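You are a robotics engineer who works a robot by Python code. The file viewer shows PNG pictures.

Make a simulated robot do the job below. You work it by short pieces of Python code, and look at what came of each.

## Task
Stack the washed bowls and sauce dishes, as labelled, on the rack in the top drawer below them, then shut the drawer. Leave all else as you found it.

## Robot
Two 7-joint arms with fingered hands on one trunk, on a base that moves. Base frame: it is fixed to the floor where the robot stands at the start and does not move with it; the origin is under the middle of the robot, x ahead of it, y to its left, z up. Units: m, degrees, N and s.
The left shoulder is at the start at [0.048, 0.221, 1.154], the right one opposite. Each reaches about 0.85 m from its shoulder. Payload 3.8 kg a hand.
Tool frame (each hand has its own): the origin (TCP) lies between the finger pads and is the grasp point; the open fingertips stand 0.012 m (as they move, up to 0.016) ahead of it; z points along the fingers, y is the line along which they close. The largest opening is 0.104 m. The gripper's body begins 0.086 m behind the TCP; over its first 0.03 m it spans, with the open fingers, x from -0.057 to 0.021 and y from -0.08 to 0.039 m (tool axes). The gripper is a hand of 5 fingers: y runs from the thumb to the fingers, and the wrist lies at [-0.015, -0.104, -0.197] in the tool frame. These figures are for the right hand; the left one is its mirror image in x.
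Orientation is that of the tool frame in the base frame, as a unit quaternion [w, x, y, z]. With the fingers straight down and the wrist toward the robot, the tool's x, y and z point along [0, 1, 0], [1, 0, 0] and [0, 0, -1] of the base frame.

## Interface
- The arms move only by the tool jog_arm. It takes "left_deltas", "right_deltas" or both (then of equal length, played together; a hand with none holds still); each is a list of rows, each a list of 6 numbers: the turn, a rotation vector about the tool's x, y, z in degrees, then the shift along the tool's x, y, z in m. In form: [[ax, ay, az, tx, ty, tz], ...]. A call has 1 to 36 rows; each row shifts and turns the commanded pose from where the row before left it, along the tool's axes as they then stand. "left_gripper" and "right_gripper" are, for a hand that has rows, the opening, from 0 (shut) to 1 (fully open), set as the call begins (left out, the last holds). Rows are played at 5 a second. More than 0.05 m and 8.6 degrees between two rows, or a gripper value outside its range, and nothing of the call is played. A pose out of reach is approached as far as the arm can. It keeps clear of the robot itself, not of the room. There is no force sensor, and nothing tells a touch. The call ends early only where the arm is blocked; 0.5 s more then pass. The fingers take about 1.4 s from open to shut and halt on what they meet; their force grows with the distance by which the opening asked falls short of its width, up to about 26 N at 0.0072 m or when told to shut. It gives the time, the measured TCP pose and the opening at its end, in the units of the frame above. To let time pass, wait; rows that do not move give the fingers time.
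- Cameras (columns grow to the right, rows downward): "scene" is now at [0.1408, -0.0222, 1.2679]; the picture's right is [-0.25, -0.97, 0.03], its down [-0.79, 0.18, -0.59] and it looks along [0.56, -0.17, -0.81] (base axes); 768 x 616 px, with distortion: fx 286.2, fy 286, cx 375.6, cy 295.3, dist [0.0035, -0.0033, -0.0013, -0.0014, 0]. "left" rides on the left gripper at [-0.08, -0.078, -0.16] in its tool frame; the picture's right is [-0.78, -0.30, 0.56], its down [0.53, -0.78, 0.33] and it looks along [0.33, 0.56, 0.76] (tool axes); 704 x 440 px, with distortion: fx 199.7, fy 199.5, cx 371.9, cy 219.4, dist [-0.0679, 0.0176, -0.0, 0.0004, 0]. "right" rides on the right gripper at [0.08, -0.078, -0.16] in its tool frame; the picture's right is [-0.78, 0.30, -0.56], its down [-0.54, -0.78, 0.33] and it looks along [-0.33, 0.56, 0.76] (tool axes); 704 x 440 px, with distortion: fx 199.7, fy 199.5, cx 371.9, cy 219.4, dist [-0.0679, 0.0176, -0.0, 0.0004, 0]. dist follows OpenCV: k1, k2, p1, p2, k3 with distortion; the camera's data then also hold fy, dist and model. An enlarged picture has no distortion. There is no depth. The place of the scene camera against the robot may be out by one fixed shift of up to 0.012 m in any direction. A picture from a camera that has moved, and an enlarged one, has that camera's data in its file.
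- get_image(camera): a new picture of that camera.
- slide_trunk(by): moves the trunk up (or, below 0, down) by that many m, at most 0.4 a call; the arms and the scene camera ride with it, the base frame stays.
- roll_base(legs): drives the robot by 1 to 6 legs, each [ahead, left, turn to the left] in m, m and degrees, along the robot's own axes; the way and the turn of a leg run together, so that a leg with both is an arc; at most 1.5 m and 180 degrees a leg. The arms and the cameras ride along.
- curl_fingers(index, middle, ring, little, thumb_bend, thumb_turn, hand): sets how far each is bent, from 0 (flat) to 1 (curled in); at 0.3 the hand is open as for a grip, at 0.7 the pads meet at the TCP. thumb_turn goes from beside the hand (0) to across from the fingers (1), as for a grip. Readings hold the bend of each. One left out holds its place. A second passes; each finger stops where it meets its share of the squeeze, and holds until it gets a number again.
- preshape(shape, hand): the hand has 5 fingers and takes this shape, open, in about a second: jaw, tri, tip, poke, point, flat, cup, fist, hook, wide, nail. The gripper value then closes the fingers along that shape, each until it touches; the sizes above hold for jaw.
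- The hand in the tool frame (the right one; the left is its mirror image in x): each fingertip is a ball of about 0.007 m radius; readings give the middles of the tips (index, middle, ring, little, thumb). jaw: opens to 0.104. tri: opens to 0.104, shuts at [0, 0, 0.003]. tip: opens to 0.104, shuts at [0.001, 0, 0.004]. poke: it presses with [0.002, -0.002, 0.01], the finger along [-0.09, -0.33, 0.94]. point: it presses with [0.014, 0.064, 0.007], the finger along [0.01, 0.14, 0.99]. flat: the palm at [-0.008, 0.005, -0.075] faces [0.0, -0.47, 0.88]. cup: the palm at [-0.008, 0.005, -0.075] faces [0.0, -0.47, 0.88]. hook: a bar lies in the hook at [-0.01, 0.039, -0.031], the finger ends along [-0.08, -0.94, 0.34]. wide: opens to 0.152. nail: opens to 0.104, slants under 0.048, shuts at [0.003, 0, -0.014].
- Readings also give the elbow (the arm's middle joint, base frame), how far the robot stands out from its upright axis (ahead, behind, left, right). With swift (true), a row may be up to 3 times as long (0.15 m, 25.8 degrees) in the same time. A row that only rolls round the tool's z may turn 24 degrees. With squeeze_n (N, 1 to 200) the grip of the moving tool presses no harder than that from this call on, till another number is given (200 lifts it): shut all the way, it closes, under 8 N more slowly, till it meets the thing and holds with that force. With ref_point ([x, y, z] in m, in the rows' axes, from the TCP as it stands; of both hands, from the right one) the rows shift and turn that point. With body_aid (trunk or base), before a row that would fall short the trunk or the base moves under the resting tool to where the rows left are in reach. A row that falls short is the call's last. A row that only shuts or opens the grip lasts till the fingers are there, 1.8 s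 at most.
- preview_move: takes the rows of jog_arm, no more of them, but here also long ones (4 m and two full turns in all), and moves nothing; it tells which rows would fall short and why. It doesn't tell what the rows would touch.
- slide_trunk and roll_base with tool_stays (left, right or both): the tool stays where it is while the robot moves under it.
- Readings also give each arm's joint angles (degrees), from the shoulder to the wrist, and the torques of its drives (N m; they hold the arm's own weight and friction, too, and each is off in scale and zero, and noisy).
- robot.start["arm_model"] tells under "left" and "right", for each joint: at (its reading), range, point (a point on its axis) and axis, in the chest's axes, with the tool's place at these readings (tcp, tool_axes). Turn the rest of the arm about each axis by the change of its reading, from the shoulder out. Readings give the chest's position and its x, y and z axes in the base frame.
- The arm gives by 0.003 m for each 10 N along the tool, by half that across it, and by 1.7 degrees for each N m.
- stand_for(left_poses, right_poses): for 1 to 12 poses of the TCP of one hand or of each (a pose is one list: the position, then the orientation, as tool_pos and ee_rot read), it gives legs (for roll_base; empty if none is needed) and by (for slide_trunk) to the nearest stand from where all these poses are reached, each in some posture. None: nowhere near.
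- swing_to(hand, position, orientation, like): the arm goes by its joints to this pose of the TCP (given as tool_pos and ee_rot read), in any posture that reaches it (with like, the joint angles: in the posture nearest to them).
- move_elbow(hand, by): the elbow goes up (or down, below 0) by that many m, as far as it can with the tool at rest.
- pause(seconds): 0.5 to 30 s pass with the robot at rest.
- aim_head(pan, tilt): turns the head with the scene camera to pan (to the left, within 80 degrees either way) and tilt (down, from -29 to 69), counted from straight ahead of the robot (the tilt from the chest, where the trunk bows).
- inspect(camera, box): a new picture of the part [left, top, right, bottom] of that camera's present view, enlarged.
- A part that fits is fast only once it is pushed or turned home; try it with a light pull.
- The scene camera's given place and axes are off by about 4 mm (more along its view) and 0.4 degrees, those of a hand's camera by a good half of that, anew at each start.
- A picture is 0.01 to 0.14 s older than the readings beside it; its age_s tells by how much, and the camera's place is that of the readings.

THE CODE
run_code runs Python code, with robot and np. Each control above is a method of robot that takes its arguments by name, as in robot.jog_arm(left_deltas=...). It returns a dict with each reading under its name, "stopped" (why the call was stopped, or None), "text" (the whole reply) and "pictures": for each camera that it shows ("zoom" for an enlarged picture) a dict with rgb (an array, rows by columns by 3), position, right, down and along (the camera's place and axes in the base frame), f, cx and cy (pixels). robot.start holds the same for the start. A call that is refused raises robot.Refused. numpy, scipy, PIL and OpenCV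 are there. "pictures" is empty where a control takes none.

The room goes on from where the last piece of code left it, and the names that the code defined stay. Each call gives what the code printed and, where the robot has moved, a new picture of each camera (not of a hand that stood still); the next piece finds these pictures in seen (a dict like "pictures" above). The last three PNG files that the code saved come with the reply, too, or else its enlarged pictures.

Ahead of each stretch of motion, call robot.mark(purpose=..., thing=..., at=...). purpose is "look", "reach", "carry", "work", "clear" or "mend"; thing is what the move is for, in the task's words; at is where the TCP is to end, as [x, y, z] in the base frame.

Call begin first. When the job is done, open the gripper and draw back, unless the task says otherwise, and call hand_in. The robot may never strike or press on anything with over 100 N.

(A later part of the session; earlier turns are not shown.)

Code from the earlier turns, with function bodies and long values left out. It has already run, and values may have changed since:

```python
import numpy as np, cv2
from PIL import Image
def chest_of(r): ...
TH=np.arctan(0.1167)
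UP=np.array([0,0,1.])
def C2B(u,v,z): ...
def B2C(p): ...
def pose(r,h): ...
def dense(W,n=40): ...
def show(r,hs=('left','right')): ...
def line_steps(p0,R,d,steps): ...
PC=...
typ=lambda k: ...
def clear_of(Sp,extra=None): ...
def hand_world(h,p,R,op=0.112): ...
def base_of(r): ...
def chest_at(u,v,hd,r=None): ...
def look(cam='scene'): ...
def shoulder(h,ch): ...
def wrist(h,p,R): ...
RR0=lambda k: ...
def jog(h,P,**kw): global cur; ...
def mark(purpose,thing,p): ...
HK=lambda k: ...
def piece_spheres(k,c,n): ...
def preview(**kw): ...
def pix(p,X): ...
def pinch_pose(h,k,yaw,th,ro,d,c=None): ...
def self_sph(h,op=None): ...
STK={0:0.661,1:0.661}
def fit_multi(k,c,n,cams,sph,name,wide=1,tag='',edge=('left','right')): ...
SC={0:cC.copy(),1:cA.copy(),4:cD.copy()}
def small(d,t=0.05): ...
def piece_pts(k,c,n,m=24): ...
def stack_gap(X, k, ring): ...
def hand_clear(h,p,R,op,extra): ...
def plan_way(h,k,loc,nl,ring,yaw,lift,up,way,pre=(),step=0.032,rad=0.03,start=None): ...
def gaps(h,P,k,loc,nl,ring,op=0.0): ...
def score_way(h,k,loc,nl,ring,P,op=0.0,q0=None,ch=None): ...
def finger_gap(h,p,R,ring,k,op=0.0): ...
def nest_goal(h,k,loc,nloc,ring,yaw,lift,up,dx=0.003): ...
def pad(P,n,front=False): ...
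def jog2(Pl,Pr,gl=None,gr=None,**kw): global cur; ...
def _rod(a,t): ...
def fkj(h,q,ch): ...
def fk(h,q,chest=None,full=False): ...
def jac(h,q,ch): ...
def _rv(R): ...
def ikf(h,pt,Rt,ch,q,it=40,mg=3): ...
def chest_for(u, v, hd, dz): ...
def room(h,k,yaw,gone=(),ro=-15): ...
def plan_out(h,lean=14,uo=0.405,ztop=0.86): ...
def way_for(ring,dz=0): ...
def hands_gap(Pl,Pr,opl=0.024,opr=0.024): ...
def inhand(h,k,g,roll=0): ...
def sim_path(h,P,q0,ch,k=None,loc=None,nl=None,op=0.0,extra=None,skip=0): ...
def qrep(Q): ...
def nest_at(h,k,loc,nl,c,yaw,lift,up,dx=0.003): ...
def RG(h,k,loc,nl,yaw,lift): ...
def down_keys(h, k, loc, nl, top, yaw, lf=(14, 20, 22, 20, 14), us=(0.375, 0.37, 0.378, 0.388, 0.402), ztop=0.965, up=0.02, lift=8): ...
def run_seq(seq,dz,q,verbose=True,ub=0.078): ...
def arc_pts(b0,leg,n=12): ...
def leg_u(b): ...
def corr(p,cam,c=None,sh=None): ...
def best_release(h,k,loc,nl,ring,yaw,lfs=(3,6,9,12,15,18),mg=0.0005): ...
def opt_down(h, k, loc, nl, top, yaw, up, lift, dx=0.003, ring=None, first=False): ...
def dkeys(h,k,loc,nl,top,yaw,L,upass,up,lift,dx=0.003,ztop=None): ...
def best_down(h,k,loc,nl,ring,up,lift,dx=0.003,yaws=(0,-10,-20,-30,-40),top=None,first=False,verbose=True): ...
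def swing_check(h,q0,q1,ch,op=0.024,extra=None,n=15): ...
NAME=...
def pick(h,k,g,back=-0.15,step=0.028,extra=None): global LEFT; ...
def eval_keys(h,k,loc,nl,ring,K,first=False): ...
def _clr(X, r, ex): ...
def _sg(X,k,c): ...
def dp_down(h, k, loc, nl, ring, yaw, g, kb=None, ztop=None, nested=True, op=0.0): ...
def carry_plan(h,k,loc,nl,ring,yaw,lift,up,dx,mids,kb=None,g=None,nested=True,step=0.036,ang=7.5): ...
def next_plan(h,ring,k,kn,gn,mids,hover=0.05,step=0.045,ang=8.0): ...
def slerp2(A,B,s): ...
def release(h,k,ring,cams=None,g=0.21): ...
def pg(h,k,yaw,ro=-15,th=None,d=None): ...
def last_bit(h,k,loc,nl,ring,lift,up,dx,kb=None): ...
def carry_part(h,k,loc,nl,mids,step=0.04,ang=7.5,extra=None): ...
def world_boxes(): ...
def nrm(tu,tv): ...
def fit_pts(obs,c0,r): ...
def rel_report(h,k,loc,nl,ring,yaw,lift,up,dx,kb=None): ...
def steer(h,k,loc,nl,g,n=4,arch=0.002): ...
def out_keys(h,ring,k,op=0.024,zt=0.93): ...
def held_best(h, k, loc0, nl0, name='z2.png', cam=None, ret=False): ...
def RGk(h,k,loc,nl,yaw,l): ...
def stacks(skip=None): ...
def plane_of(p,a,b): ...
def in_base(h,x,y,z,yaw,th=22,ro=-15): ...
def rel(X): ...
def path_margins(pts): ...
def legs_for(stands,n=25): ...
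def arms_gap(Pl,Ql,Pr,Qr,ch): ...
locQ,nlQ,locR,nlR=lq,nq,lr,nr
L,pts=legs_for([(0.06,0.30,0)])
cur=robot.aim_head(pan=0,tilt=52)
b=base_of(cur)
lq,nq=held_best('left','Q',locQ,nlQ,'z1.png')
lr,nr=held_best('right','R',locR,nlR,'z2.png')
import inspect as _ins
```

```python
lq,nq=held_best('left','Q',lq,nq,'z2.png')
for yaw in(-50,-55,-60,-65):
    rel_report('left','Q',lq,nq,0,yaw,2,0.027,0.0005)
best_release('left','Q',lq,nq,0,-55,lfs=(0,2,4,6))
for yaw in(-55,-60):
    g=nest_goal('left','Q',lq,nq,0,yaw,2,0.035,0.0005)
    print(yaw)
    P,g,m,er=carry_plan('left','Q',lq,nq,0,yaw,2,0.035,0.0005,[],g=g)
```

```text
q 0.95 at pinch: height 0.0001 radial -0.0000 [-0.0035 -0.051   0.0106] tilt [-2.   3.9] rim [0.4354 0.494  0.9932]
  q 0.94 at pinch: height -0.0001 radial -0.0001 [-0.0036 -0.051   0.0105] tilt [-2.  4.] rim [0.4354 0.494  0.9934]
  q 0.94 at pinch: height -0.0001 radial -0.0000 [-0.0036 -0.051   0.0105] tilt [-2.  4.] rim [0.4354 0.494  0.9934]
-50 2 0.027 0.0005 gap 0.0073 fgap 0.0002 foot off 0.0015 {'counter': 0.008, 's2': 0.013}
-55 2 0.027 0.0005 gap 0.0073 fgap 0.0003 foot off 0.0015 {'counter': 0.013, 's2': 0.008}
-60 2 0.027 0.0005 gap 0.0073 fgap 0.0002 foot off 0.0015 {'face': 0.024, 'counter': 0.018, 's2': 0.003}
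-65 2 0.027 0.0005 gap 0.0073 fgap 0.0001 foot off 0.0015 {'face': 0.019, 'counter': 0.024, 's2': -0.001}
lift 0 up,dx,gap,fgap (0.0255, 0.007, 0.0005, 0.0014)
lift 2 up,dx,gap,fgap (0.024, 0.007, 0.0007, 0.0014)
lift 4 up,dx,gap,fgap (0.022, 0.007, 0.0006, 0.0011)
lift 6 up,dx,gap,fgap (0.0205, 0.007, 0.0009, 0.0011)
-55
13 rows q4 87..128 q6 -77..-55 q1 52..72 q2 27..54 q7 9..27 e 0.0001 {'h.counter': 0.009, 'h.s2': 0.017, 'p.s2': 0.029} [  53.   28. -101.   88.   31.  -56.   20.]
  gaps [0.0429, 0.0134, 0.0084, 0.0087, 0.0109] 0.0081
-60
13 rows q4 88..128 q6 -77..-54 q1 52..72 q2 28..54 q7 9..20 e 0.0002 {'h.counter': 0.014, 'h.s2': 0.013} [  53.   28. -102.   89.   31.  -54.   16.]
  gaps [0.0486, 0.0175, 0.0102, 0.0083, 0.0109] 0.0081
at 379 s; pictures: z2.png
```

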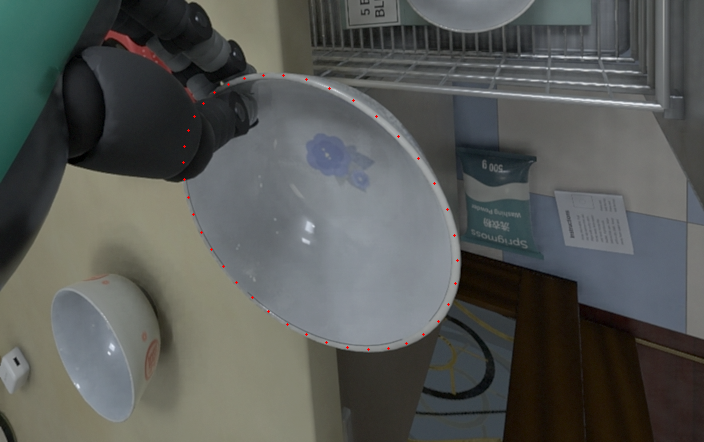

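```python
for lf,up,dx in((3,0.028,0.001),(4,0.0275,0.001),(4,0.027,0.002),(3,0.027,0.002),(2,0.029,0.0005)):
    rel_report('left','Q',lq,nq,0,-55,lf,up,dx)
g=nest_goal('left','Q',lq,nq,0,-56,3,0.035,0.001)
P,g,m,er=carry_plan('left','Q',lq,nq,0,-56,3,0.035,0.001,[],g=g)
for p,R in P:
    Sx=hand_world('left',p,R,0.0)
    print(B2C(p).round(3),B2C(p+R@lq).round(3),{a:x for a,x in clear_of(Sx,stacks(0)).items() if x<0.03},{a:x for a,x in clear_of(piece_spheres('Q',p+R@lq,R@nq),stacks(0)).items() if x<0.04})
ch=chest_of(cur)
Q_,b,er=sim_path('left',P,cur['left_joint angles'],ch)
D=dense(P,2)
print(arms_gap(D,Q_,[pose(cur,'right')]*len(D),[np.array(cur['right_joint angles'])]*len(D),ch))
print(preview(left=P))
```

```text
-55 3 0.028 0.001 gap 0.0078 fgap 0.0023 foot off 0.0025 {'counter': 0.012, 's2': 0.009}
-55 4 0.0275 0.001 gap 0.0070 fgap 0.0027 foot off 0.0030 {'face': 0.028, 'counter': 0.013, 's2': 0.01}
-55 4 0.027 0.002 gap 0.0072 fgap 0.0025 foot off 0.0040 {'face': 0.028, 'counter': 0.012, 's2': 0.009}
-55 3 0.027 0.002 gap 0.0069 fgap 0.0016 foot off 0.0035 {'face': 0.029, 'counter': 0.012, 's2': 0.008}
-55 2 0.029 0.0005 gap 0.0080 fgap 0.0022 foot off 0.0015 {'counter': 0.011, 's2': 0.009}
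13 rows q4 88..127 q6 -78..-54 q1 52..72 q2 28..54 q7 9..25 e 0.0002 {'h.counter': 0.01, 'h.s2': 0.017, 'p.s2': 0.029} [  53.   28. -101.   89.   30.  -55.   20.]
  gaps [0.0451, 0.0142, 0.0088, 0.0086, 0.0109] 0.0091
[0.466 0.453 0.985] [0.435 0.494 0.993] {} {}
[0.462 0.446 0.982] [0.431 0.488 0.991] {} {}
[0.452 0.433 0.978] [0.422 0.475 0.986] {} {}
[0.438 0.414 0.971] [0.408 0.456 0.979] {} {}
[0.419 0.389 0.959] [0.39  0.431 0.966] {} {}
[0.409 0.378 0.932] [0.38  0.421 0.939] {} {}
[0.406 0.378 0.898] [0.377 0.421 0.906] {} {}
[0.404 0.378 0.865] [0.375 0.421 0.872] {} {}
[0.404 0.378 0.831] [0.375 0.421 0.838] {} {'face': 0.033}
[0.406 0.378 0.798] [0.377 0.421 0.805] {} {'face': 0.035}
[0.414 0.378 0.765] [0.385 0.421 0.772] {'counter': 0.026} {}
[0.427 0.378 0.744] [0.398 0.421 0.752] {'counter': 0.015, 's2': 0.029} {'s2': 0.035}
[0.439 0.378 0.732] [0.41  0.421 0.741] {'counter': 0.012, 's2': 0.019} {'s2': 0.03}
[0.445 0.378 0.726] [0.416 0.421 0.736] {'counter': 0.01, 's2': 0.017} {'s2': 0.029}
0.128
True
at 379 s; pictures: scene
```

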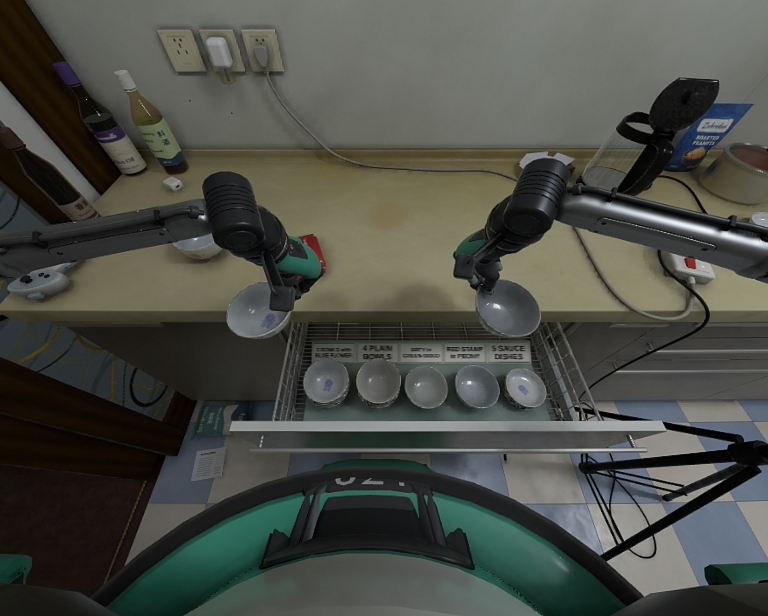

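```python
g=nest_goal('left','Q',lq,nq,0,-57,3,0.035,0.001)
P,g,m,er=carry_plan('left','Q',lq,nq,0,-57,3,0.035,0.001,[],g=g)
assert m>0.008 and er<0.002
mark('carry',NAME['Q'],g[0]); jog('left',P); show(cur)
lq2,nq2=held_best('left','Q',lq,nq,'z2.png')
lq3,nq3=held_best('left','Q',lq,nq,'z3.png',cam='scene')
print(B2C(SC[0]))
```

```text
13 rows q4 89..128 q6 -78..-54 q1 52..72 q2 28..54 q7 9..23 e 0.0001 {'h.counter': 0.011, 'h.s2': 0.016, 'p.s2': 0.029} [  53.   28. -101.   89.   30.  -55.   19.]
  gaps [0.047, 0.015, 0.009, 0.0083, 0.0109] 0.0091
t 382.0 stopped None base [0.0947, 0.2881, -6.9] chest [0.0786, 0.2935, 1.2849] [0.9926, -0.1181, -0.0287] trunk [-0.355, 0.101]
left uvz [0.4448 0.3785 0.7275] [-0.23, 0.949, 0.188, 0.104] open 0.0 q [52.1, 28.6, -100.2, 89.0, 30.1, -55.0, 18.2] tq [13.2, -0.5, 6.32, 3.32, -0.42, 0.09, 0.05] elbow [0.3608, 0.5975, 1.1063]
right uvz [0.4792 0.1006 0.9891] [0.024, 0.489, 0.841, -0.232] open 0.0 q [70.2, 57.6, -80.1, 120.0, 56.2, -80.7, 22.0] tq [12.1, 1.77, 9.05, 1.57, -0.41, -0.01, -0.04] elbow [0.231, -0.1764, 1.222]
  q 0.86 at pinch: height 0.0003 radial -0.0008 [-0.0044 -0.0499  0.0109] tilt [-1.7  3. ] rim [0.4168 0.4205 0.7366]
  q 0.85 at pinch: height -0.0001 radial -0.0008 [-0.0043 -0.0499  0.0107] tilt [-1.6  3.2] rim [0.4168 0.4204 0.7368]
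  q 0.84 at pinch: height 0.0004 radial -0.0007 [-0.0043 -0.0499  0.011 ] tilt [-1.7  3. ] rim [0.4169 0.4205 0.7365]
  q 1.00 at pinch: height -0.0037 radial -0.0003 [-0.0046 -0.0519  0.0076] tilt [-1.5  3.5] rim [0.4154 0.4203 0.7402]
  q 1.00 at pinch: height -0.0039 radial -0.0004 [-0.0046 -0.052   0.0074] tilt [-1.5  3.6] rim [0.4154 0.4203 0.7404]
  q 0.98 at pinch: height -0.0033 radial -0.0003 [-0.0046 -0.0518  0.0077] tilt [-1.4  3.4] rim [0.4155 0.4203 0.7401]
[0.4167 0.4204 0.7008]
at 382 s; pictures: scene, left, z2.png, z3.png
```

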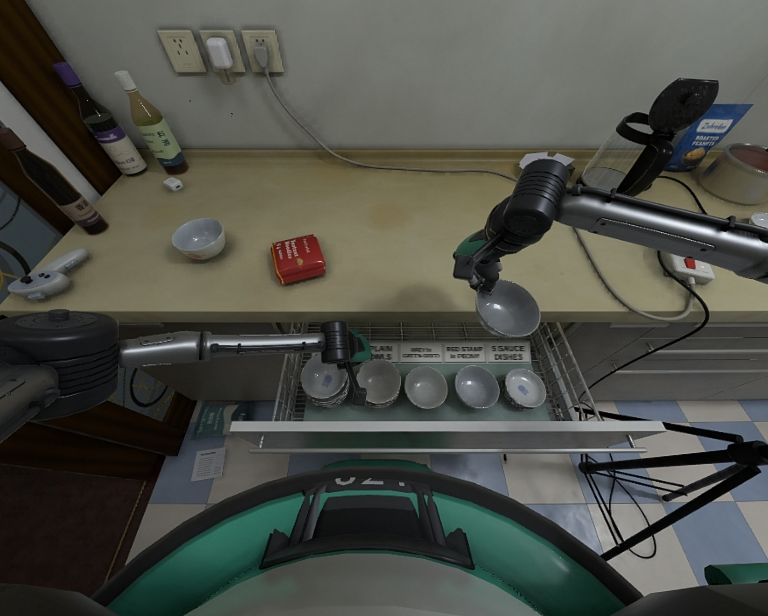

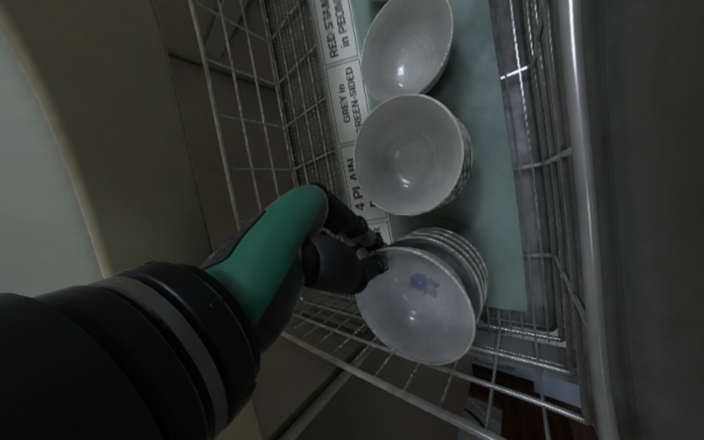

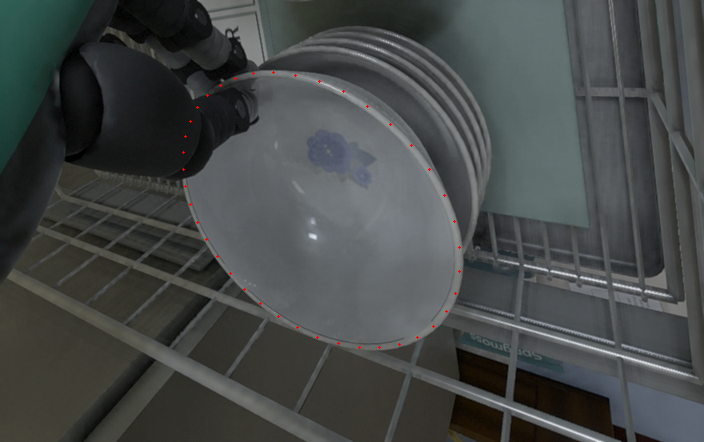

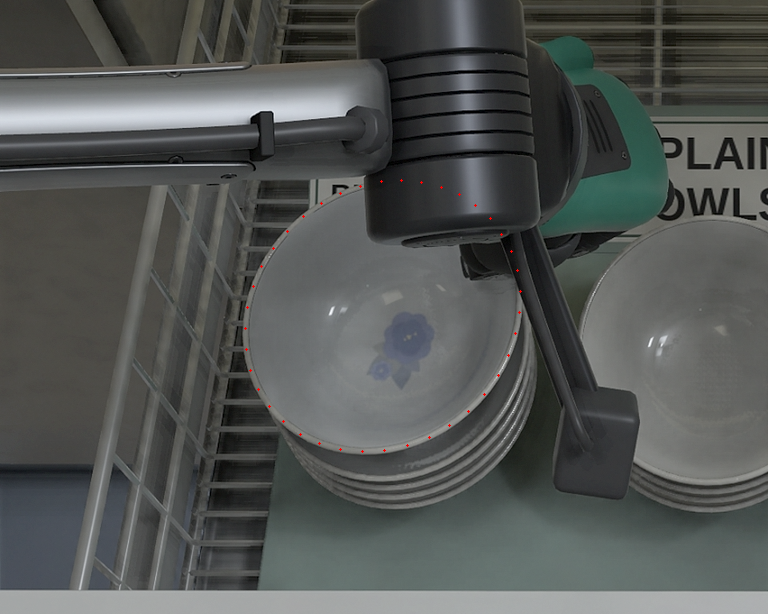

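```python
lq,nq=lq2,nq2
P=last_bit('left','Q',lq,nq,0,3,0.0275,0.001)
mark('carry',NAME['Q'],P[-1][0]); jog('left',P); show(cur)
lq2,nq2=held_best('left','Q',lq,nq,'z2.png')
p,R=pose(cur,'left');print('fgap',finger_gap('left',p,R,0,'Q',0.002),clear_of(hand_world('left',p,R,0.024),stacks(0)))
```

```text
shift [-0.0004  0.0004 -0.0087] turn 0.5 gap 0.0075 fgap 0.0017 {'face': 0.027, 'counter': 0.014, 's2': 0.008}
t 382.7 stopped None base [0.0947, 0.2881, -6.9] chest [0.0786, 0.2934, 1.2849] [0.9926, -0.1181, -0.0286] trunk [-0.355, 0.101]
left uvz [0.4446 0.3787 0.7185] [-0.233, 0.948, 0.189, 0.105] open 0.0 q [51.4, 27.7, -100.4, 87.1, 29.4, -54.3, 18.2] tq [12.3, -0.38, 6.06, 3.26, -0.32, 0.13, -0.04] elbow [0.3584, 0.5936, 1.1039]
right uvz [0.4792 0.1006 0.9891] [0.024, 0.489, 0.841, -0.232] open 0.0 q [70.2, 57.6, -80.1, 120.0, 56.2, -80.7, 22.0] tq [12.13, 1.8, 9.03, 1.78, -0.43, 0.03, -0.04] elbow [0.231, -0.1764, 1.222]
  q 0.91 at pinch: height -0.0004 radial 0.0009 [-0.0034 -0.0509  0.0112] tilt [-1.8  2.4] rim [0.4168 0.4218 0.7283]
  q 0.88 at pinch: height -0.0005 radial 0.0009 [-0.0034 -0.0509  0.011 ] tilt [-1.8  2.5] rim [0.4168 0.4218 0.7284]
  q 0.88 at pinch: height -0.0005 radial 0.0009 [-0.0034 -0.0509  0.0111] tilt [-1.8  2.5] rim [0.4168 0.4218 0.7284]
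fgap 0.001435702437196886 {'face': 0.027, 'bar': 0.075, 'counter': 0.014, 'railR': 0.487, 'railL': 0.11, 'railF': 0.112, 's2': 0.007, 's5': 0.364, 's4': 0.238, 's3': 0.127}
at 383 s; pictures: scene, left, z2.png
```

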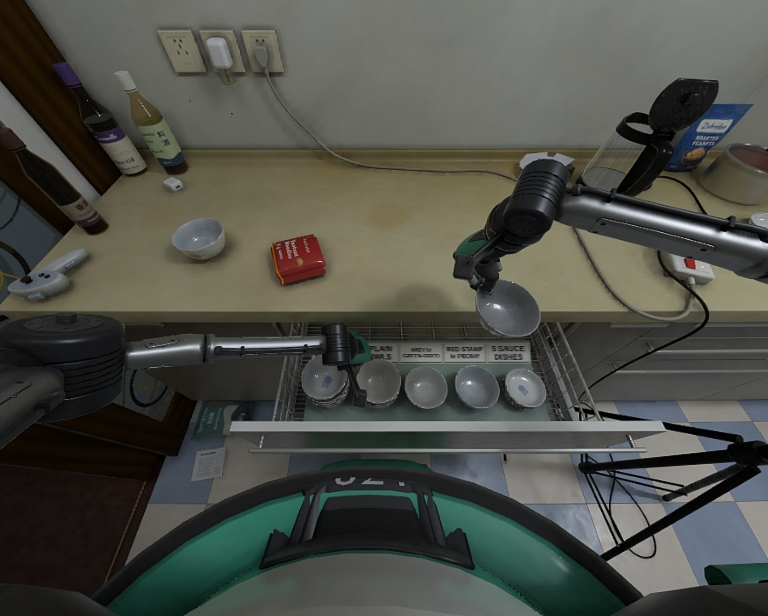

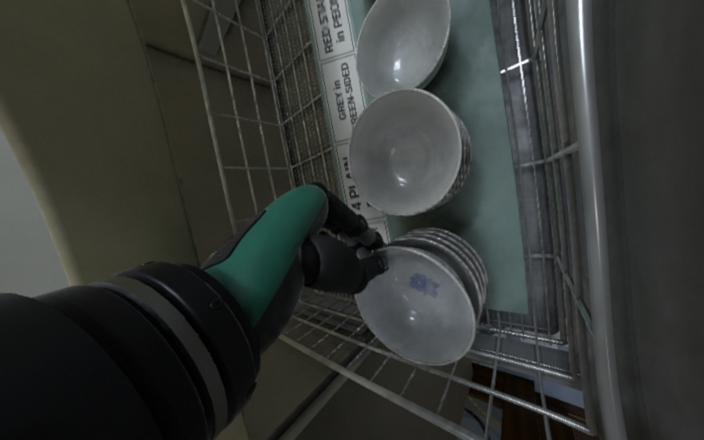

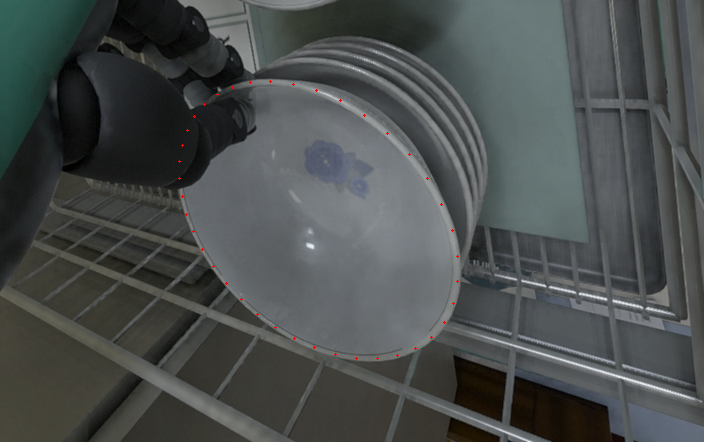

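```python
SC0_old=SC[0].copy()
SC[0]=SC[0]+UP*0.0135
c,n=release('left','Q',0)
```

```text
open 0.0234
   left rim [0.4163 0.4209 0.7146] foot [0.4192 0.4201 0.6585] tilt [-2.9  0.8] q 0.86
   scene rim [0.416  0.4206 0.7161] foot [0.4188 0.4202 0.66  ] tilt [-2.9  0.4] q 0.99
Q Q rim [0.4162 0.4207 0.7154] foot [0.419  0.4202 0.6592] tilt [-2.9  0.6]
at 384 s; pictures: scene, left, z1.png
```

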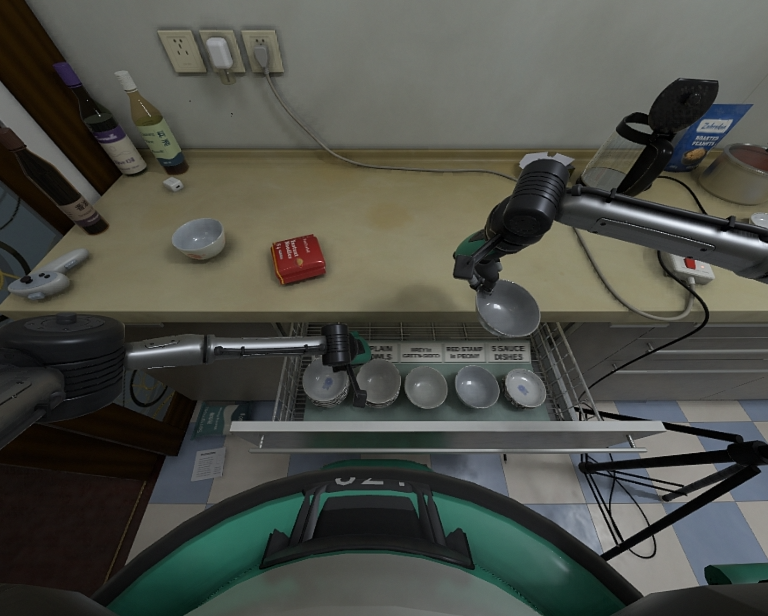

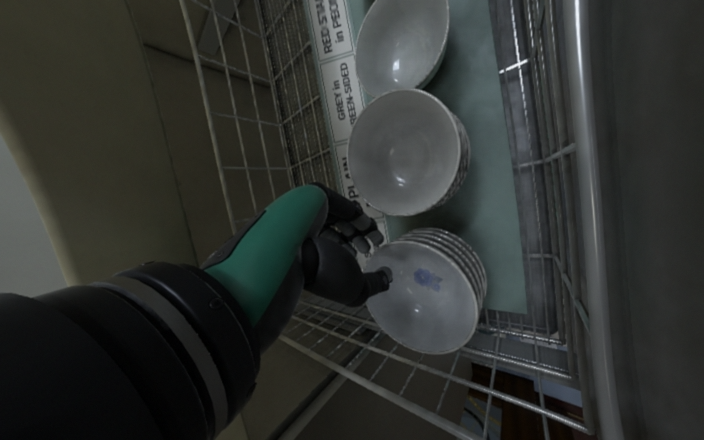

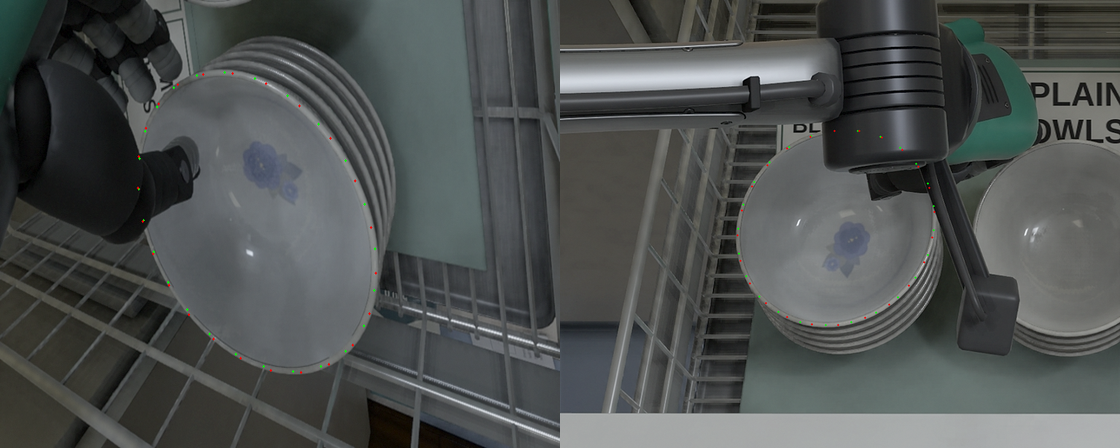

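```python
SC[0]=c.copy(); STK[0]=0.7195
cM,nM=fit_multi('M',PC['M'],UP,['scene'],self_sph('left'),'z1.png',1,'M'); print(B2C(PC['M']))
l1,n1=held_best('right','R',locR,nlR,'z2.png',cam='scene')
l2,n2=held_best('right','R',locR,nlR,'z3.png')
print(typ('M'),typ('R'),typ('K'),typ('B'),RR0('M'),RR0('R'),HK('M'),HK('R'),HK('K'),HK('B'))
```

```text
scene rim [0.6757 0.7101 0.9459] foot [0.6757 0.7099 0.8848] tilt [0.  0.2] q 1.0
M M rim [0.6757 0.7101 0.9459] foot [0.6757 0.7099 0.8848] tilt [0.  0.2]
[0.6765 0.7105 0.945 ]
  q 0.88 at pinch: height -0.0023 radial 0.0016 [ 0.0037 -0.0495  0.0127] tilt [-5.5 -5.6] rim [0.4365 0.0727 0.995 ]
  q 0.88 at pinch: height -0.0025 radial 0.0016 [ 0.0038 -0.0496  0.0126] tilt [-5.5 -5.6] rim [0.4364 0.0728 0.9952]
  q 0.80 at pinch: height -0.0043 radial 0.0016 [ 0.0049 -0.0505  0.0104] tilt [-5.2 -5.8] rim [0.4353 0.074  0.9972]
  q 0.57 at pinch: height -0.0008 radial 0.0005 [ 0.0057 -0.0477  0.0132] tilt [-5.2 -6.7] rim [0.4366 0.0749 0.9934]
  q 0.53 at pinch: height -0.0021 radial 0.0001 [ 0.0058 -0.0477  0.0123] tilt [-5.6 -7.2] rim [0.4367 0.0753 0.9942]
  q 0.51 at pinch: height -0.0001 radial 0.0006 [ 0.0057 -0.0477  0.0135] tilt [-4.9 -6.4] rim [0.4366 0.0747 0.9931]
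2 0 0 2 0.054928219995649744 0.054554283394671624 0.06104830297419317 0.0561981126975627 0.0561981126975627 0.06104830297419317
at 384 s; pictures: z1.png, z2.png, z3.png
```

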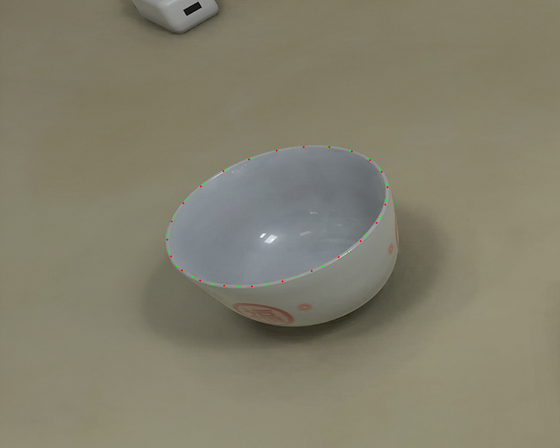

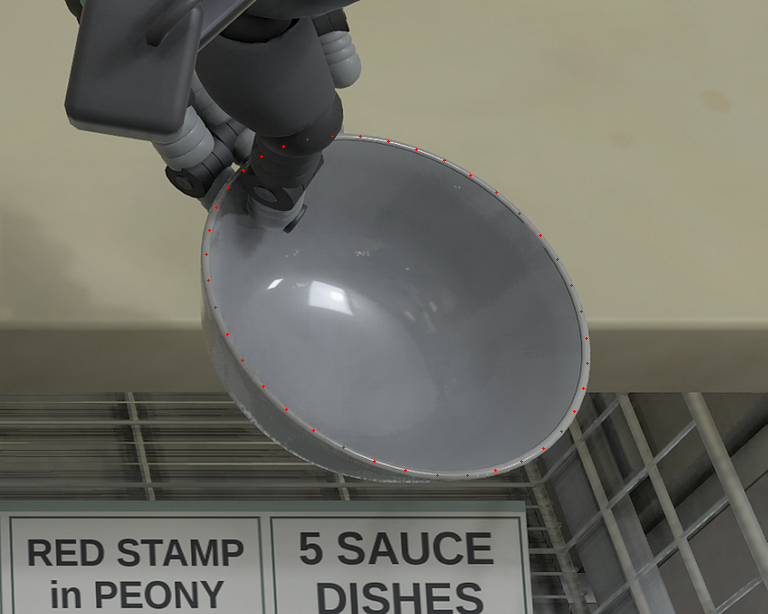

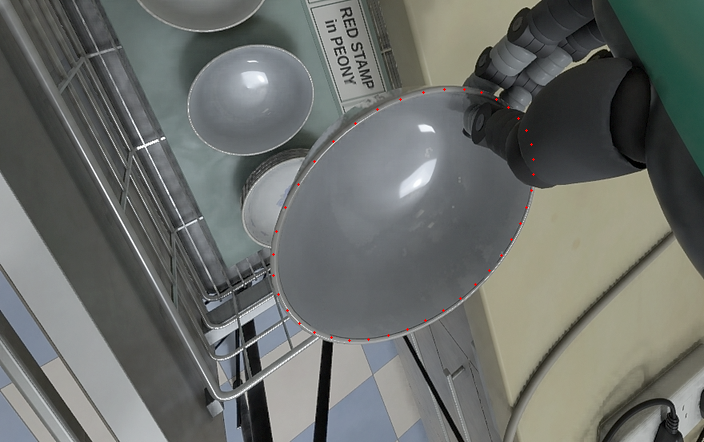

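```python
PC['M']=C2B(0.676,0.7103,0.9452)
lr=(l1+l2)/2;nr=(n1+n2);nr/=np.linalg.norm(nr)
for yaw in(10,16,22,28,34):
    rel_report('right','R',lr,nr,2,yaw,3,0.028,0.001)
for yaw in(16,22,28):
    print(yaw);carry_plan('right','R',lr,nr,2,yaw,3,0.036,0.001,[])
print('M')
for yaw in(-50,-60,-70,-80):
    gM=pinch_pose('left','M',yaw,21,-18,0.013)
    print(yaw,B2C(gM[0]).round(3),np.linalg.norm(wrist('left',*gM)-shoulder('left',chest_of(cur))) if False else '')
    next_plan('left',0,'Q','M',gM,[(0.47,0.52,1.02,0.5)])
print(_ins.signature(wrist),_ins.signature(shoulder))
```

```text
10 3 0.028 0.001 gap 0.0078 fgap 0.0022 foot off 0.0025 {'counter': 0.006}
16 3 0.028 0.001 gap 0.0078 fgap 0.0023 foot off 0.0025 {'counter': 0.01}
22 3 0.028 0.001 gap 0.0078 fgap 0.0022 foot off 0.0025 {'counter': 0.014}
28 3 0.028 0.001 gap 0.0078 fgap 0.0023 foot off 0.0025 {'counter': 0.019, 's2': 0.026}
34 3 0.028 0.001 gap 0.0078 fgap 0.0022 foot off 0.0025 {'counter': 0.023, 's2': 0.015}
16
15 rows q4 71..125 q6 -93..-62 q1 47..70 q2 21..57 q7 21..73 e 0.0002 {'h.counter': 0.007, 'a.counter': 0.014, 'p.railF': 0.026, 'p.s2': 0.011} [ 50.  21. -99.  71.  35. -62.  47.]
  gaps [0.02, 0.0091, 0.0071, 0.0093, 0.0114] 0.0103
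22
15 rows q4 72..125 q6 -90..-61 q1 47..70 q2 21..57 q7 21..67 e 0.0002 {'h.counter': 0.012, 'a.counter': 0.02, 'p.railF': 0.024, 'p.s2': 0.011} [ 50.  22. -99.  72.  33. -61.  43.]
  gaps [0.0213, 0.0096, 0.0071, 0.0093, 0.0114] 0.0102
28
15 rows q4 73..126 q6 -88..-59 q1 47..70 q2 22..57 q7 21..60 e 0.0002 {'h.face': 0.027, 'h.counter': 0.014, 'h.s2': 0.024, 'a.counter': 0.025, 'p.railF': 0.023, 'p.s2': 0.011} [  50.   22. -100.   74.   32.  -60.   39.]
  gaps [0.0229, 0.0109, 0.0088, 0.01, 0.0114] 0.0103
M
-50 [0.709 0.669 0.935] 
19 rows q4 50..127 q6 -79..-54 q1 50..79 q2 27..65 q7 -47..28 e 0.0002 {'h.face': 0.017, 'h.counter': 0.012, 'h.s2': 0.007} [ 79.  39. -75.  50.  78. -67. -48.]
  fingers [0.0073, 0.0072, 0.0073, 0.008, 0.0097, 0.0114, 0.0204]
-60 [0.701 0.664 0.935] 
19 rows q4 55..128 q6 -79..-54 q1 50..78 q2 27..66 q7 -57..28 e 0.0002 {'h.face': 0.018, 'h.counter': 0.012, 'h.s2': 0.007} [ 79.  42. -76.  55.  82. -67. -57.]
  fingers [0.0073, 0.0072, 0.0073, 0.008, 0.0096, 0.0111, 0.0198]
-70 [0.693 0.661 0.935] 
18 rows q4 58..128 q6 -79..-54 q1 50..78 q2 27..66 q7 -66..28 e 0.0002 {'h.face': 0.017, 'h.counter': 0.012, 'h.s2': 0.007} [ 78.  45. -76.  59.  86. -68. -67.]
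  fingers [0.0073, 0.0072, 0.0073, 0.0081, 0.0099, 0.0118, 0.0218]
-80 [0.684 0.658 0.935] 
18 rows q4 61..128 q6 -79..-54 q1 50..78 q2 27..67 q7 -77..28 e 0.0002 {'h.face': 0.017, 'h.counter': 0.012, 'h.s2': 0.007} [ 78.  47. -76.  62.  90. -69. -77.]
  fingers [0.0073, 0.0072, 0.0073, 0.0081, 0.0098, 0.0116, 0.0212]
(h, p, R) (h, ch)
at 384 s; pictures: none, as the robot has not moved
```

```python
print([ (j['range']) for j in robot.start['arm_model']['left']['joints']] if 'joints' in robot.start['arm_model']['left'] else robot.start['arm_model']['left'].keys())
gM=pinch_pose('left','M',-66,21,-18,0.013)
ch=chest_of(cur)
print('d',np.linalg.norm(wrist('left',*gM)-shoulder('left',ch)))
Pl,ml,el=next_plan('left',0,'Q','M',gM,[(0.46,0.52,1.03,0.5)])
Pr,gr,mr,er=carry_plan('right','R',lr,nr,2,26,3,0.036,0.001,[])
Pr2=pad(Pr,len(Pr)+5,front=True)
n=max(len(Pl),len(Pr2));Pl2=pad(Pl,n);Pr2=pad(Pr2,n)
Ql,_,_=sim_path('left',Pl2,cur['left_joint angles'],ch);Qr,_,_=sim_path('right',Pr2,cur['right_joint angles'],ch)
print(arms_gap(dense(Pl2,2),Ql,dense(Pr2,2),Qr,ch),n)
for (p,R),(p2,R2) in zip(Pl2,Pr2): print(B2C(p).round(3),B2C(p2+R2@lr).round(3),{a:x for a,x in clear_of(piece_spheres('R',p2+R2@lr,R2@nr),stacks(2)).items() if x<0.04})
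print(preview(left=Pl2,right=Pr2))
print(preview(left=Pl+line_steps(Pl[-1],gM,3)[1:]) if False else '')
```

```text
dict_keys(['at', 'range', 'point', 'axis', 'slides', 'tcp', 'tool_axes'])
d 0.5920811068645913
19 rows q4 57..129 q6 -79..-54 q1 50..78 q2 27..67 q7 -62..28 e 0.0002 {'h.face': 0.017, 'h.counter': 0.012, 'h.s2': 0.007} [ 78.  44. -76.  58.  84. -67. -63.]
  fingers [0.0073, 0.0072, 0.0073, 0.008, 0.0097, 0.0112, 0.02]
15 rows q4 73..126 q6 -89..-60 q1 47..70 q2 21..57 q7 21..62 e 0.0002 {'h.face': 0.029, 'h.counter': 0.013, 'h.s2': 0.026, 'a.counter': 0.023, 'p.railF': 0.023, 'p.s2': 0.011} [ 50.  22. -99.  73.  33. -60.  40.]
  gaps [0.0226, 0.0103, 0.0088, 0.01, 0.0114] 0.0102
0.078 21
[0.444 0.378 0.718] [0.437 0.074 0.994] {}
[0.446 0.377 0.721] [0.437 0.074 0.994] {}
[0.449 0.374 0.728] [0.437 0.074 0.994] {}
[0.433 0.371 0.753] [0.437 0.074 0.994] {}
[0.415 0.371 0.791] [0.437 0.074 0.994] {}
[0.406 0.371 0.832] [0.437 0.074 0.994] {}
[0.408 0.371 0.874] [0.432 0.081 0.992] {}
[0.415 0.377 0.915] [0.424 0.096 0.987] {}
[0.425 0.406 0.944] [0.411 0.118 0.98 ] {}
[0.435 0.439 0.969] [0.393 0.147 0.969] {}
[0.445 0.472 0.994] [0.38  0.166 0.944] {}
[0.461 0.505 1.015] [0.376 0.166 0.906] {}
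[0.489 0.534 1.026] [0.372 0.166 0.869] {'face': 0.036}
[0.525 0.556 1.025] [0.371 0.166 0.833] {'face': 0.033}
[0.562 0.577 1.022] [0.372 0.166 0.799] {'face': 0.034}
[0.599 0.597 1.019] [0.375 0.166 0.766] {'face': 0.037, 'railF': 0.023}
[0.637 0.618 1.016] [0.38  0.166 0.736] {'railF': 0.026, 's2': 0.027}
[0.664 0.633 1.014] [0.391 0.166 0.716] {'railF': 0.035, 's2': 0.022, 's4': 0.038}
[0.683 0.644 1.013] [0.402 0.166 0.706] {'s2': 0.014, 's4': 0.032}
[0.692 0.649 1.012] [0.409 0.166 0.7  ] {'s2': 0.012, 's4': 0.03}
[0.692 0.649 1.012] [0.413 0.166 0.696] {'s2': 0.011, 's4': 0.03}
True
at 384 s; pictures: scene
```

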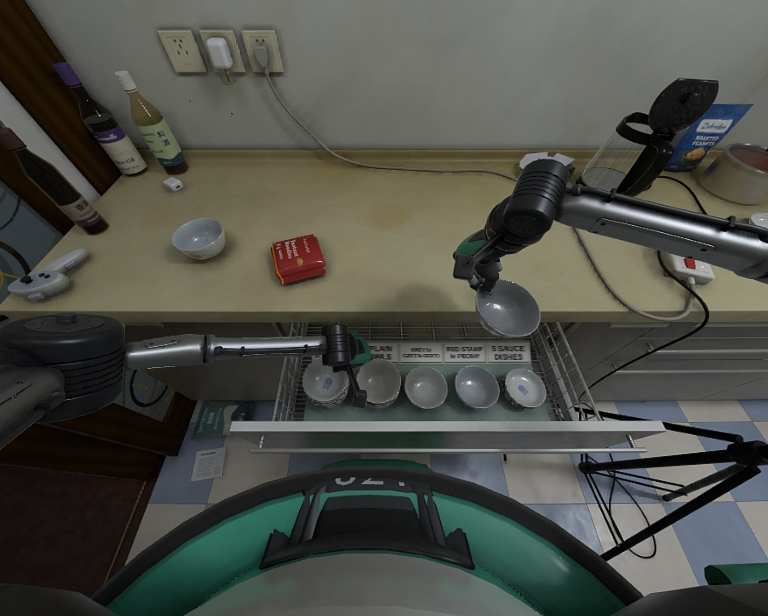

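```python
Pr2=pad(Pr,len(Pr)+7,front=True)
n=max(len(Pl),len(Pr2));Pl2=pad(Pl,n);Pr2=pad(Pr2,n)
Ql,_,_=sim_path('left',Pl2,cur['left_joint angles'],ch);Qr,_,_=sim_path('right',Pr2,cur['right_joint angles'],ch)
print(arms_gap(dense(Pl2,2),Ql,dense(Pr2,2),Qr,ch),n)
mark('carry',NAME['R'],gr[0]); jog2(Pl2,Pr2); show(cur)
l1,n1=held_best('right','R',lr,nr,'z2.png')
l2,n2=held_best('right','R',lr,nr,'z3.png',cam='scene')
print(B2C(SC[2]))
```

```text
0.118 23
t 389.2 stopped None base [0.0947, 0.2881, -6.9] chest [0.0785, 0.2939, 1.2839] [0.9926, -0.1181, -0.0291] trunk [-0.355, 0.101]
left uvz [0.6921 0.6496 1.012 ] [-0.198, 0.965, 0.117, 0.127] open 0.0236 q [77.9, 43.6, -74.4, 57.7, 83.9, -67.8, -63.3] tq [17.66, 1.61, 6.7, 1.18, 0.16, 0.38, 0.05] elbow [0.3909, 0.6617, 1.2371]
right uvz [0.4594 0.1889 0.6857] [0.001, 0.525, 0.805, -0.277] open 0.0 q [49.2, 21.7, -98.0, 72.5, 32.4, -60.5, 39.1] tq [13.11, -0.71, 6.59, 2.98, -0.32, -0.34, -0.03] elbow [0.2843, -0.0372, 1.0911]
  q 0.75 at pinch: height 0.0002 radial 0.0010 [ 0.0051 -0.0493  0.0136] tilt [-2.3 -2. ] rim [0.4137 0.1671 0.6946]
  q 0.75 at pinch: height 0.0002 radial 0.0010 [ 0.0051 -0.0493  0.0136] tilt [-2.4 -2. ] rim [0.4137 0.1672 0.6947]
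  q 0.72 at pinch: height 0.0000 radial 0.0010 [ 0.0051 -0.0494  0.0134] tilt [-2.4 -2. ] rim [0.4137 0.1672 0.6948]
  q 0.95 at pinch: height 0.0006 radial 0.0018 [ 0.0032 -0.05    0.0146] tilt [-3.   0.2] rim [0.4139 0.1649 0.6947]
  q 0.95 at pinch: height 0.0005 radial 0.0018 [ 0.0032 -0.05    0.0147] tilt [-3.2  0.2] rim [0.4139 0.1649 0.6945]
  q 0.93 at pinch: height 0.0003 radial 0.0018 [ 0.0032 -0.0501  0.0145] tilt [-3.2  0.1] rim [0.4139 0.1649 0.6948]
[0.4133 0.1667 0.6604]
at 389 s; pictures: scene, right, left, z2.png, z3.png
```

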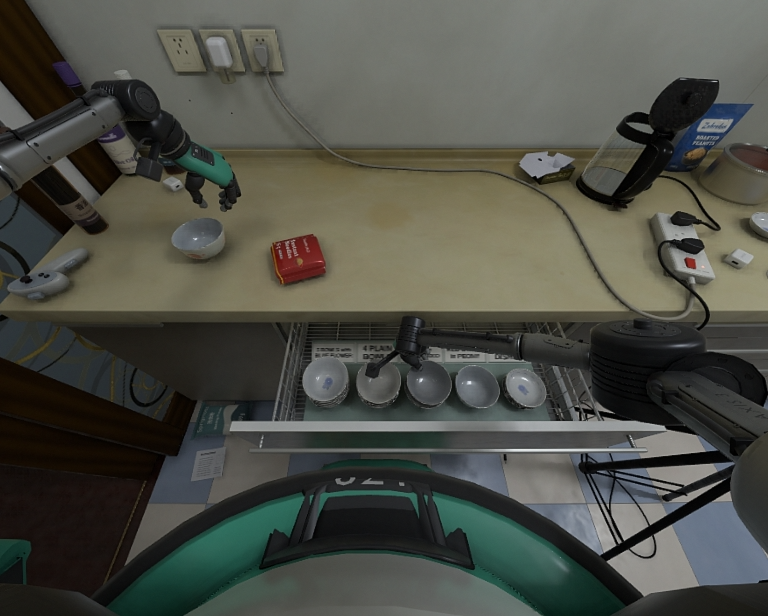

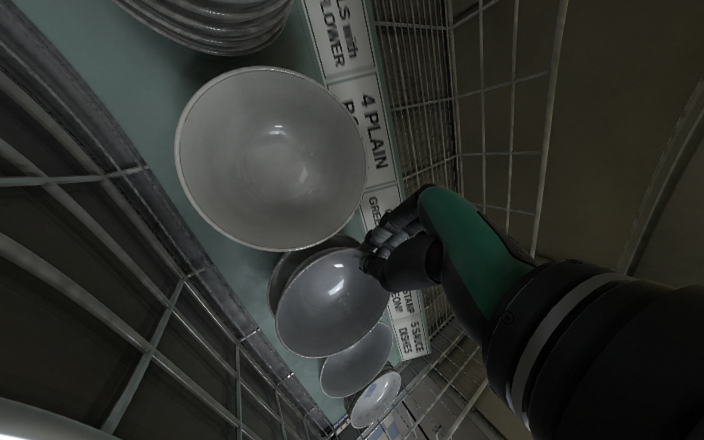

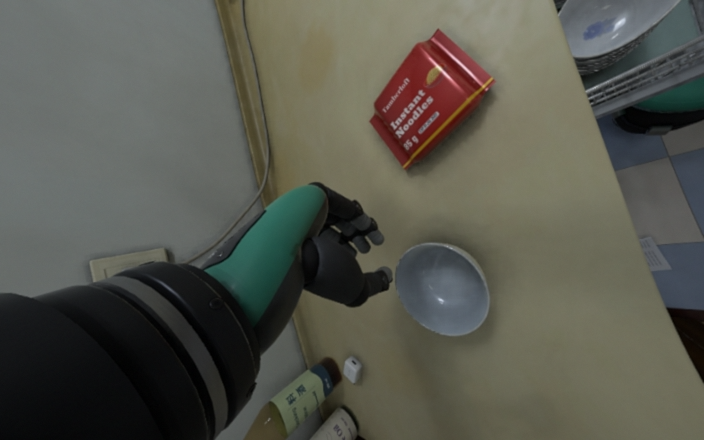

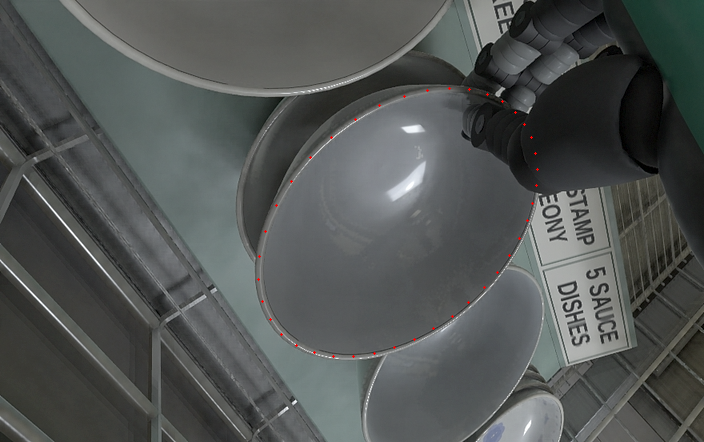

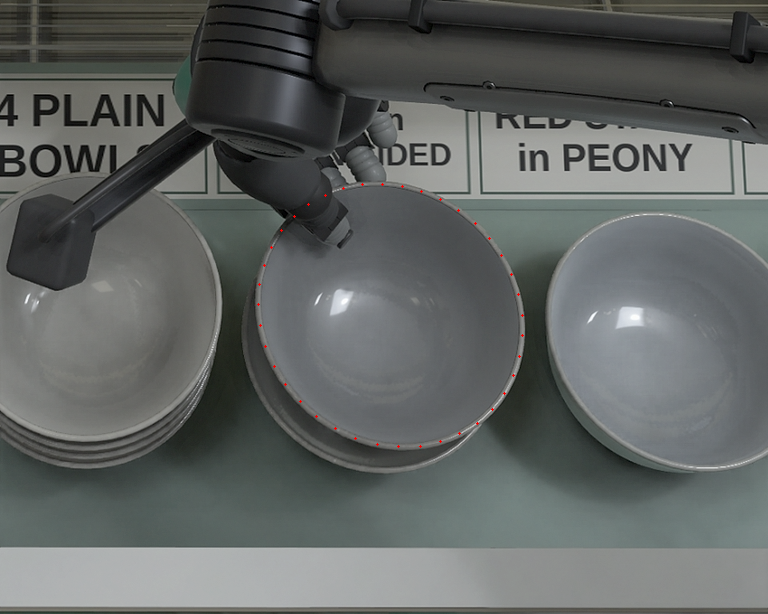

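```python
lr=(l1+l2)/2;nr=(n1+n2);nr/=np.linalg.norm(nr)
P=last_bit('right','R',lr,nr,2,3,0.0275,0.001)
mark('carry',NAME['R'],P[-1][0]); jog('right',P); show(cur)
l1,n1=held_best('right','R',lr,nr,'z2.png')
l2,n2=held_best('right','R',lr,nr,'z3.png',cam='scene')
p,R=pose(cur,'right');print('fgap',finger_gap('right',p,R,2,'R',0.002),clear_of(hand_world('right',p,R,0.024),stacks(2)))
```

```text
shift [-0.0009  0.0005 -0.0065] turn 0.5 gap 0.0075 fgap 0.0023 {'counter': 0.016}
t 389.9 stopped None base [0.0947, 0.2881, -6.9] chest [0.0782, 0.2939, 1.2839] [0.9926, -0.1181, -0.0289] trunk [-0.355, 0.101]
left uvz [0.6918 0.6496 1.0121] [-0.199, 0.965, 0.116, 0.127] open 0.0236 q [77.9, 43.6, -74.4, 57.8, 83.9, -67.8, -63.3] tq [18.11, 1.21, 6.8, 1.25, 0.2, 0.4, 0.07] elbow [0.3881, 0.6596, 1.2348]
right uvz [0.4573 0.189  0.6806] [0.001, 0.525, 0.806, -0.273] open 0.0 q [48.6, 21.6, -98.0, 71.7, 31.9, -59.2, 39.3] tq [12.39, -0.89, 6.29, 2.93, -0.39, -0.21, -0.05] elbow [0.2815, -0.0332, 1.0902]
  q 0.73 at pinch: height -0.0004 radial -0.0014 [ 0.0041 -0.0485  0.0133] tilt [-2.5 -2.9] rim [0.4128 0.1668 0.6894]
  q 0.73 at pinch: height -0.0005 radial -0.0015 [ 0.0041 -0.0485  0.0132] tilt [-2.5 -2.9] rim [0.4128 0.1668 0.6895]
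  q 0.68 at pinch: height -0.0009 radial -0.0015 [ 0.0041 -0.0486  0.013 ] tilt [-2.6 -3.1] rim [0.4128 0.1669 0.6897]
  q 0.95 at pinch: height 0.0008 radial -0.0009 [ 0.0026 -0.0484  0.015 ] tilt [-3.3 -0.8] rim [0.4133 0.1647 0.6883]
  q 0.95 at pinch: height 0.0008 radial -0.0009 [ 0.0026 -0.0484  0.0151] tilt [-3.4 -0.8] rim [0.4134 0.1647 0.6882]
  q 0.95 at pinch: height 0.0006 radial -0.0009 [ 0.0026 -0.0484  0.015 ] tilt [-3.4 -0.9] rim [0.4133 0.1648 0.6884]
fgap 0.0036292532344847457 {'face': 0.074, 'bar': 0.114, 'counter': 0.017, 'railR': 0.347, 'railL': 0.214, 'railF': 0.104, 's1': 0.11, 's2': 0.029, 's5': 0.215, 's4': 0.082}
at 390 s; pictures: scene, right, z2.png, z3.png
```

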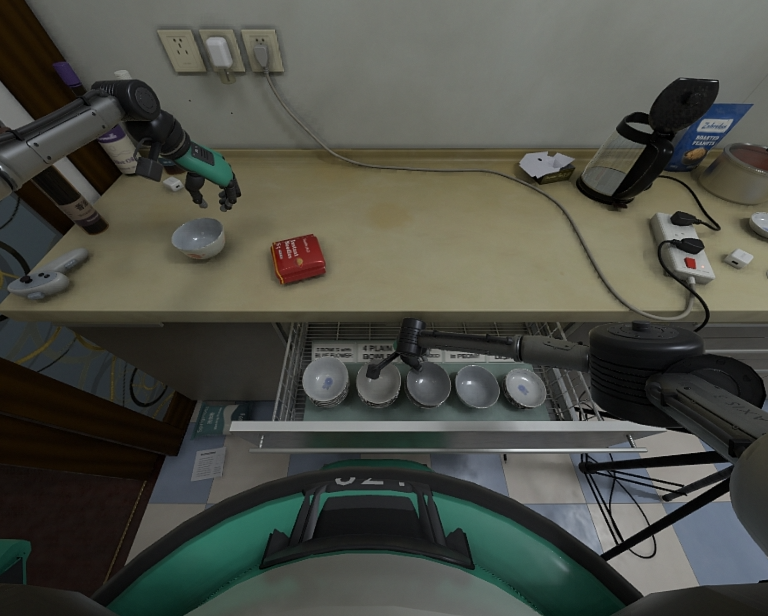

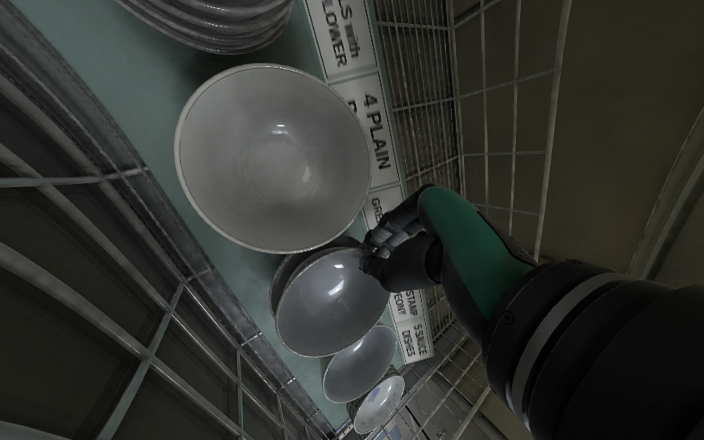

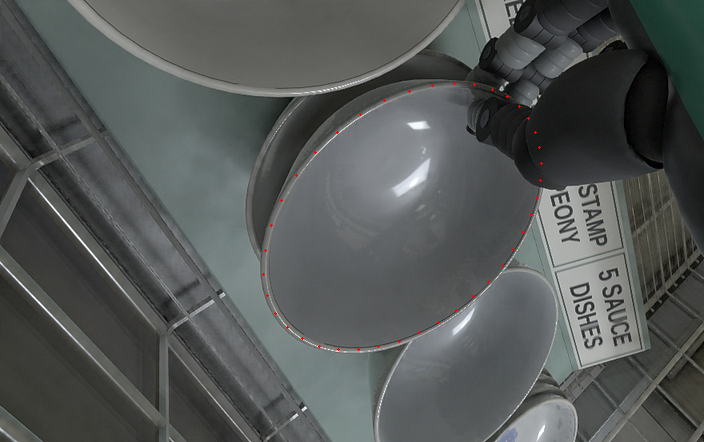

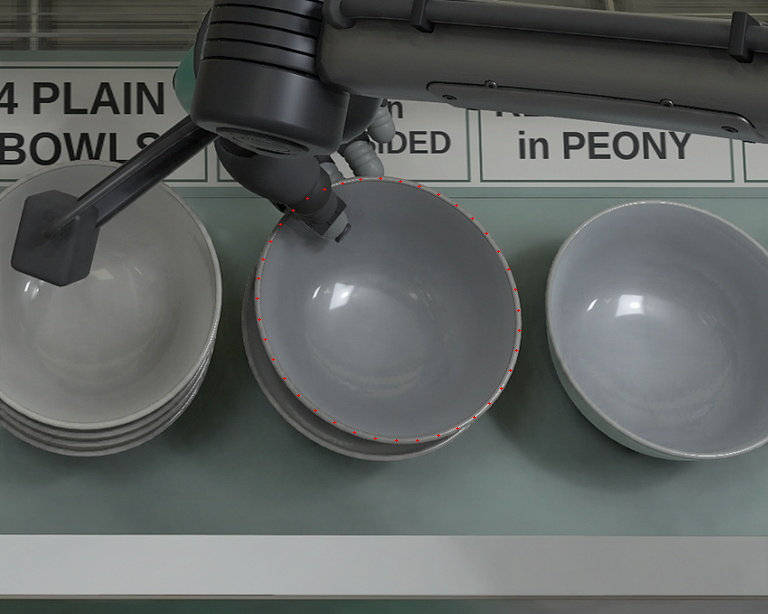

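```python
SC2_old=SC[2].copy()
SC[2]=SC[2]+UP*0.0135
c,n=release('right','R',2)
```

```text
open 0.0227
   right rim [0.4132 0.1681 0.6729] foot [0.4126 0.1678 0.6167] tilt [0.5 0.3] q 0.8
   scene rim [0.4135 0.1669 0.672 ] foot [0.4136 0.1659 0.6158] tilt [-0.2  1. ] q 0.93
R R rim [0.4133 0.1675 0.6725] foot [0.4131 0.1669 0.6163] tilt [0.2 0.6]
at 392 s; pictures: scene, right, z1.png
```

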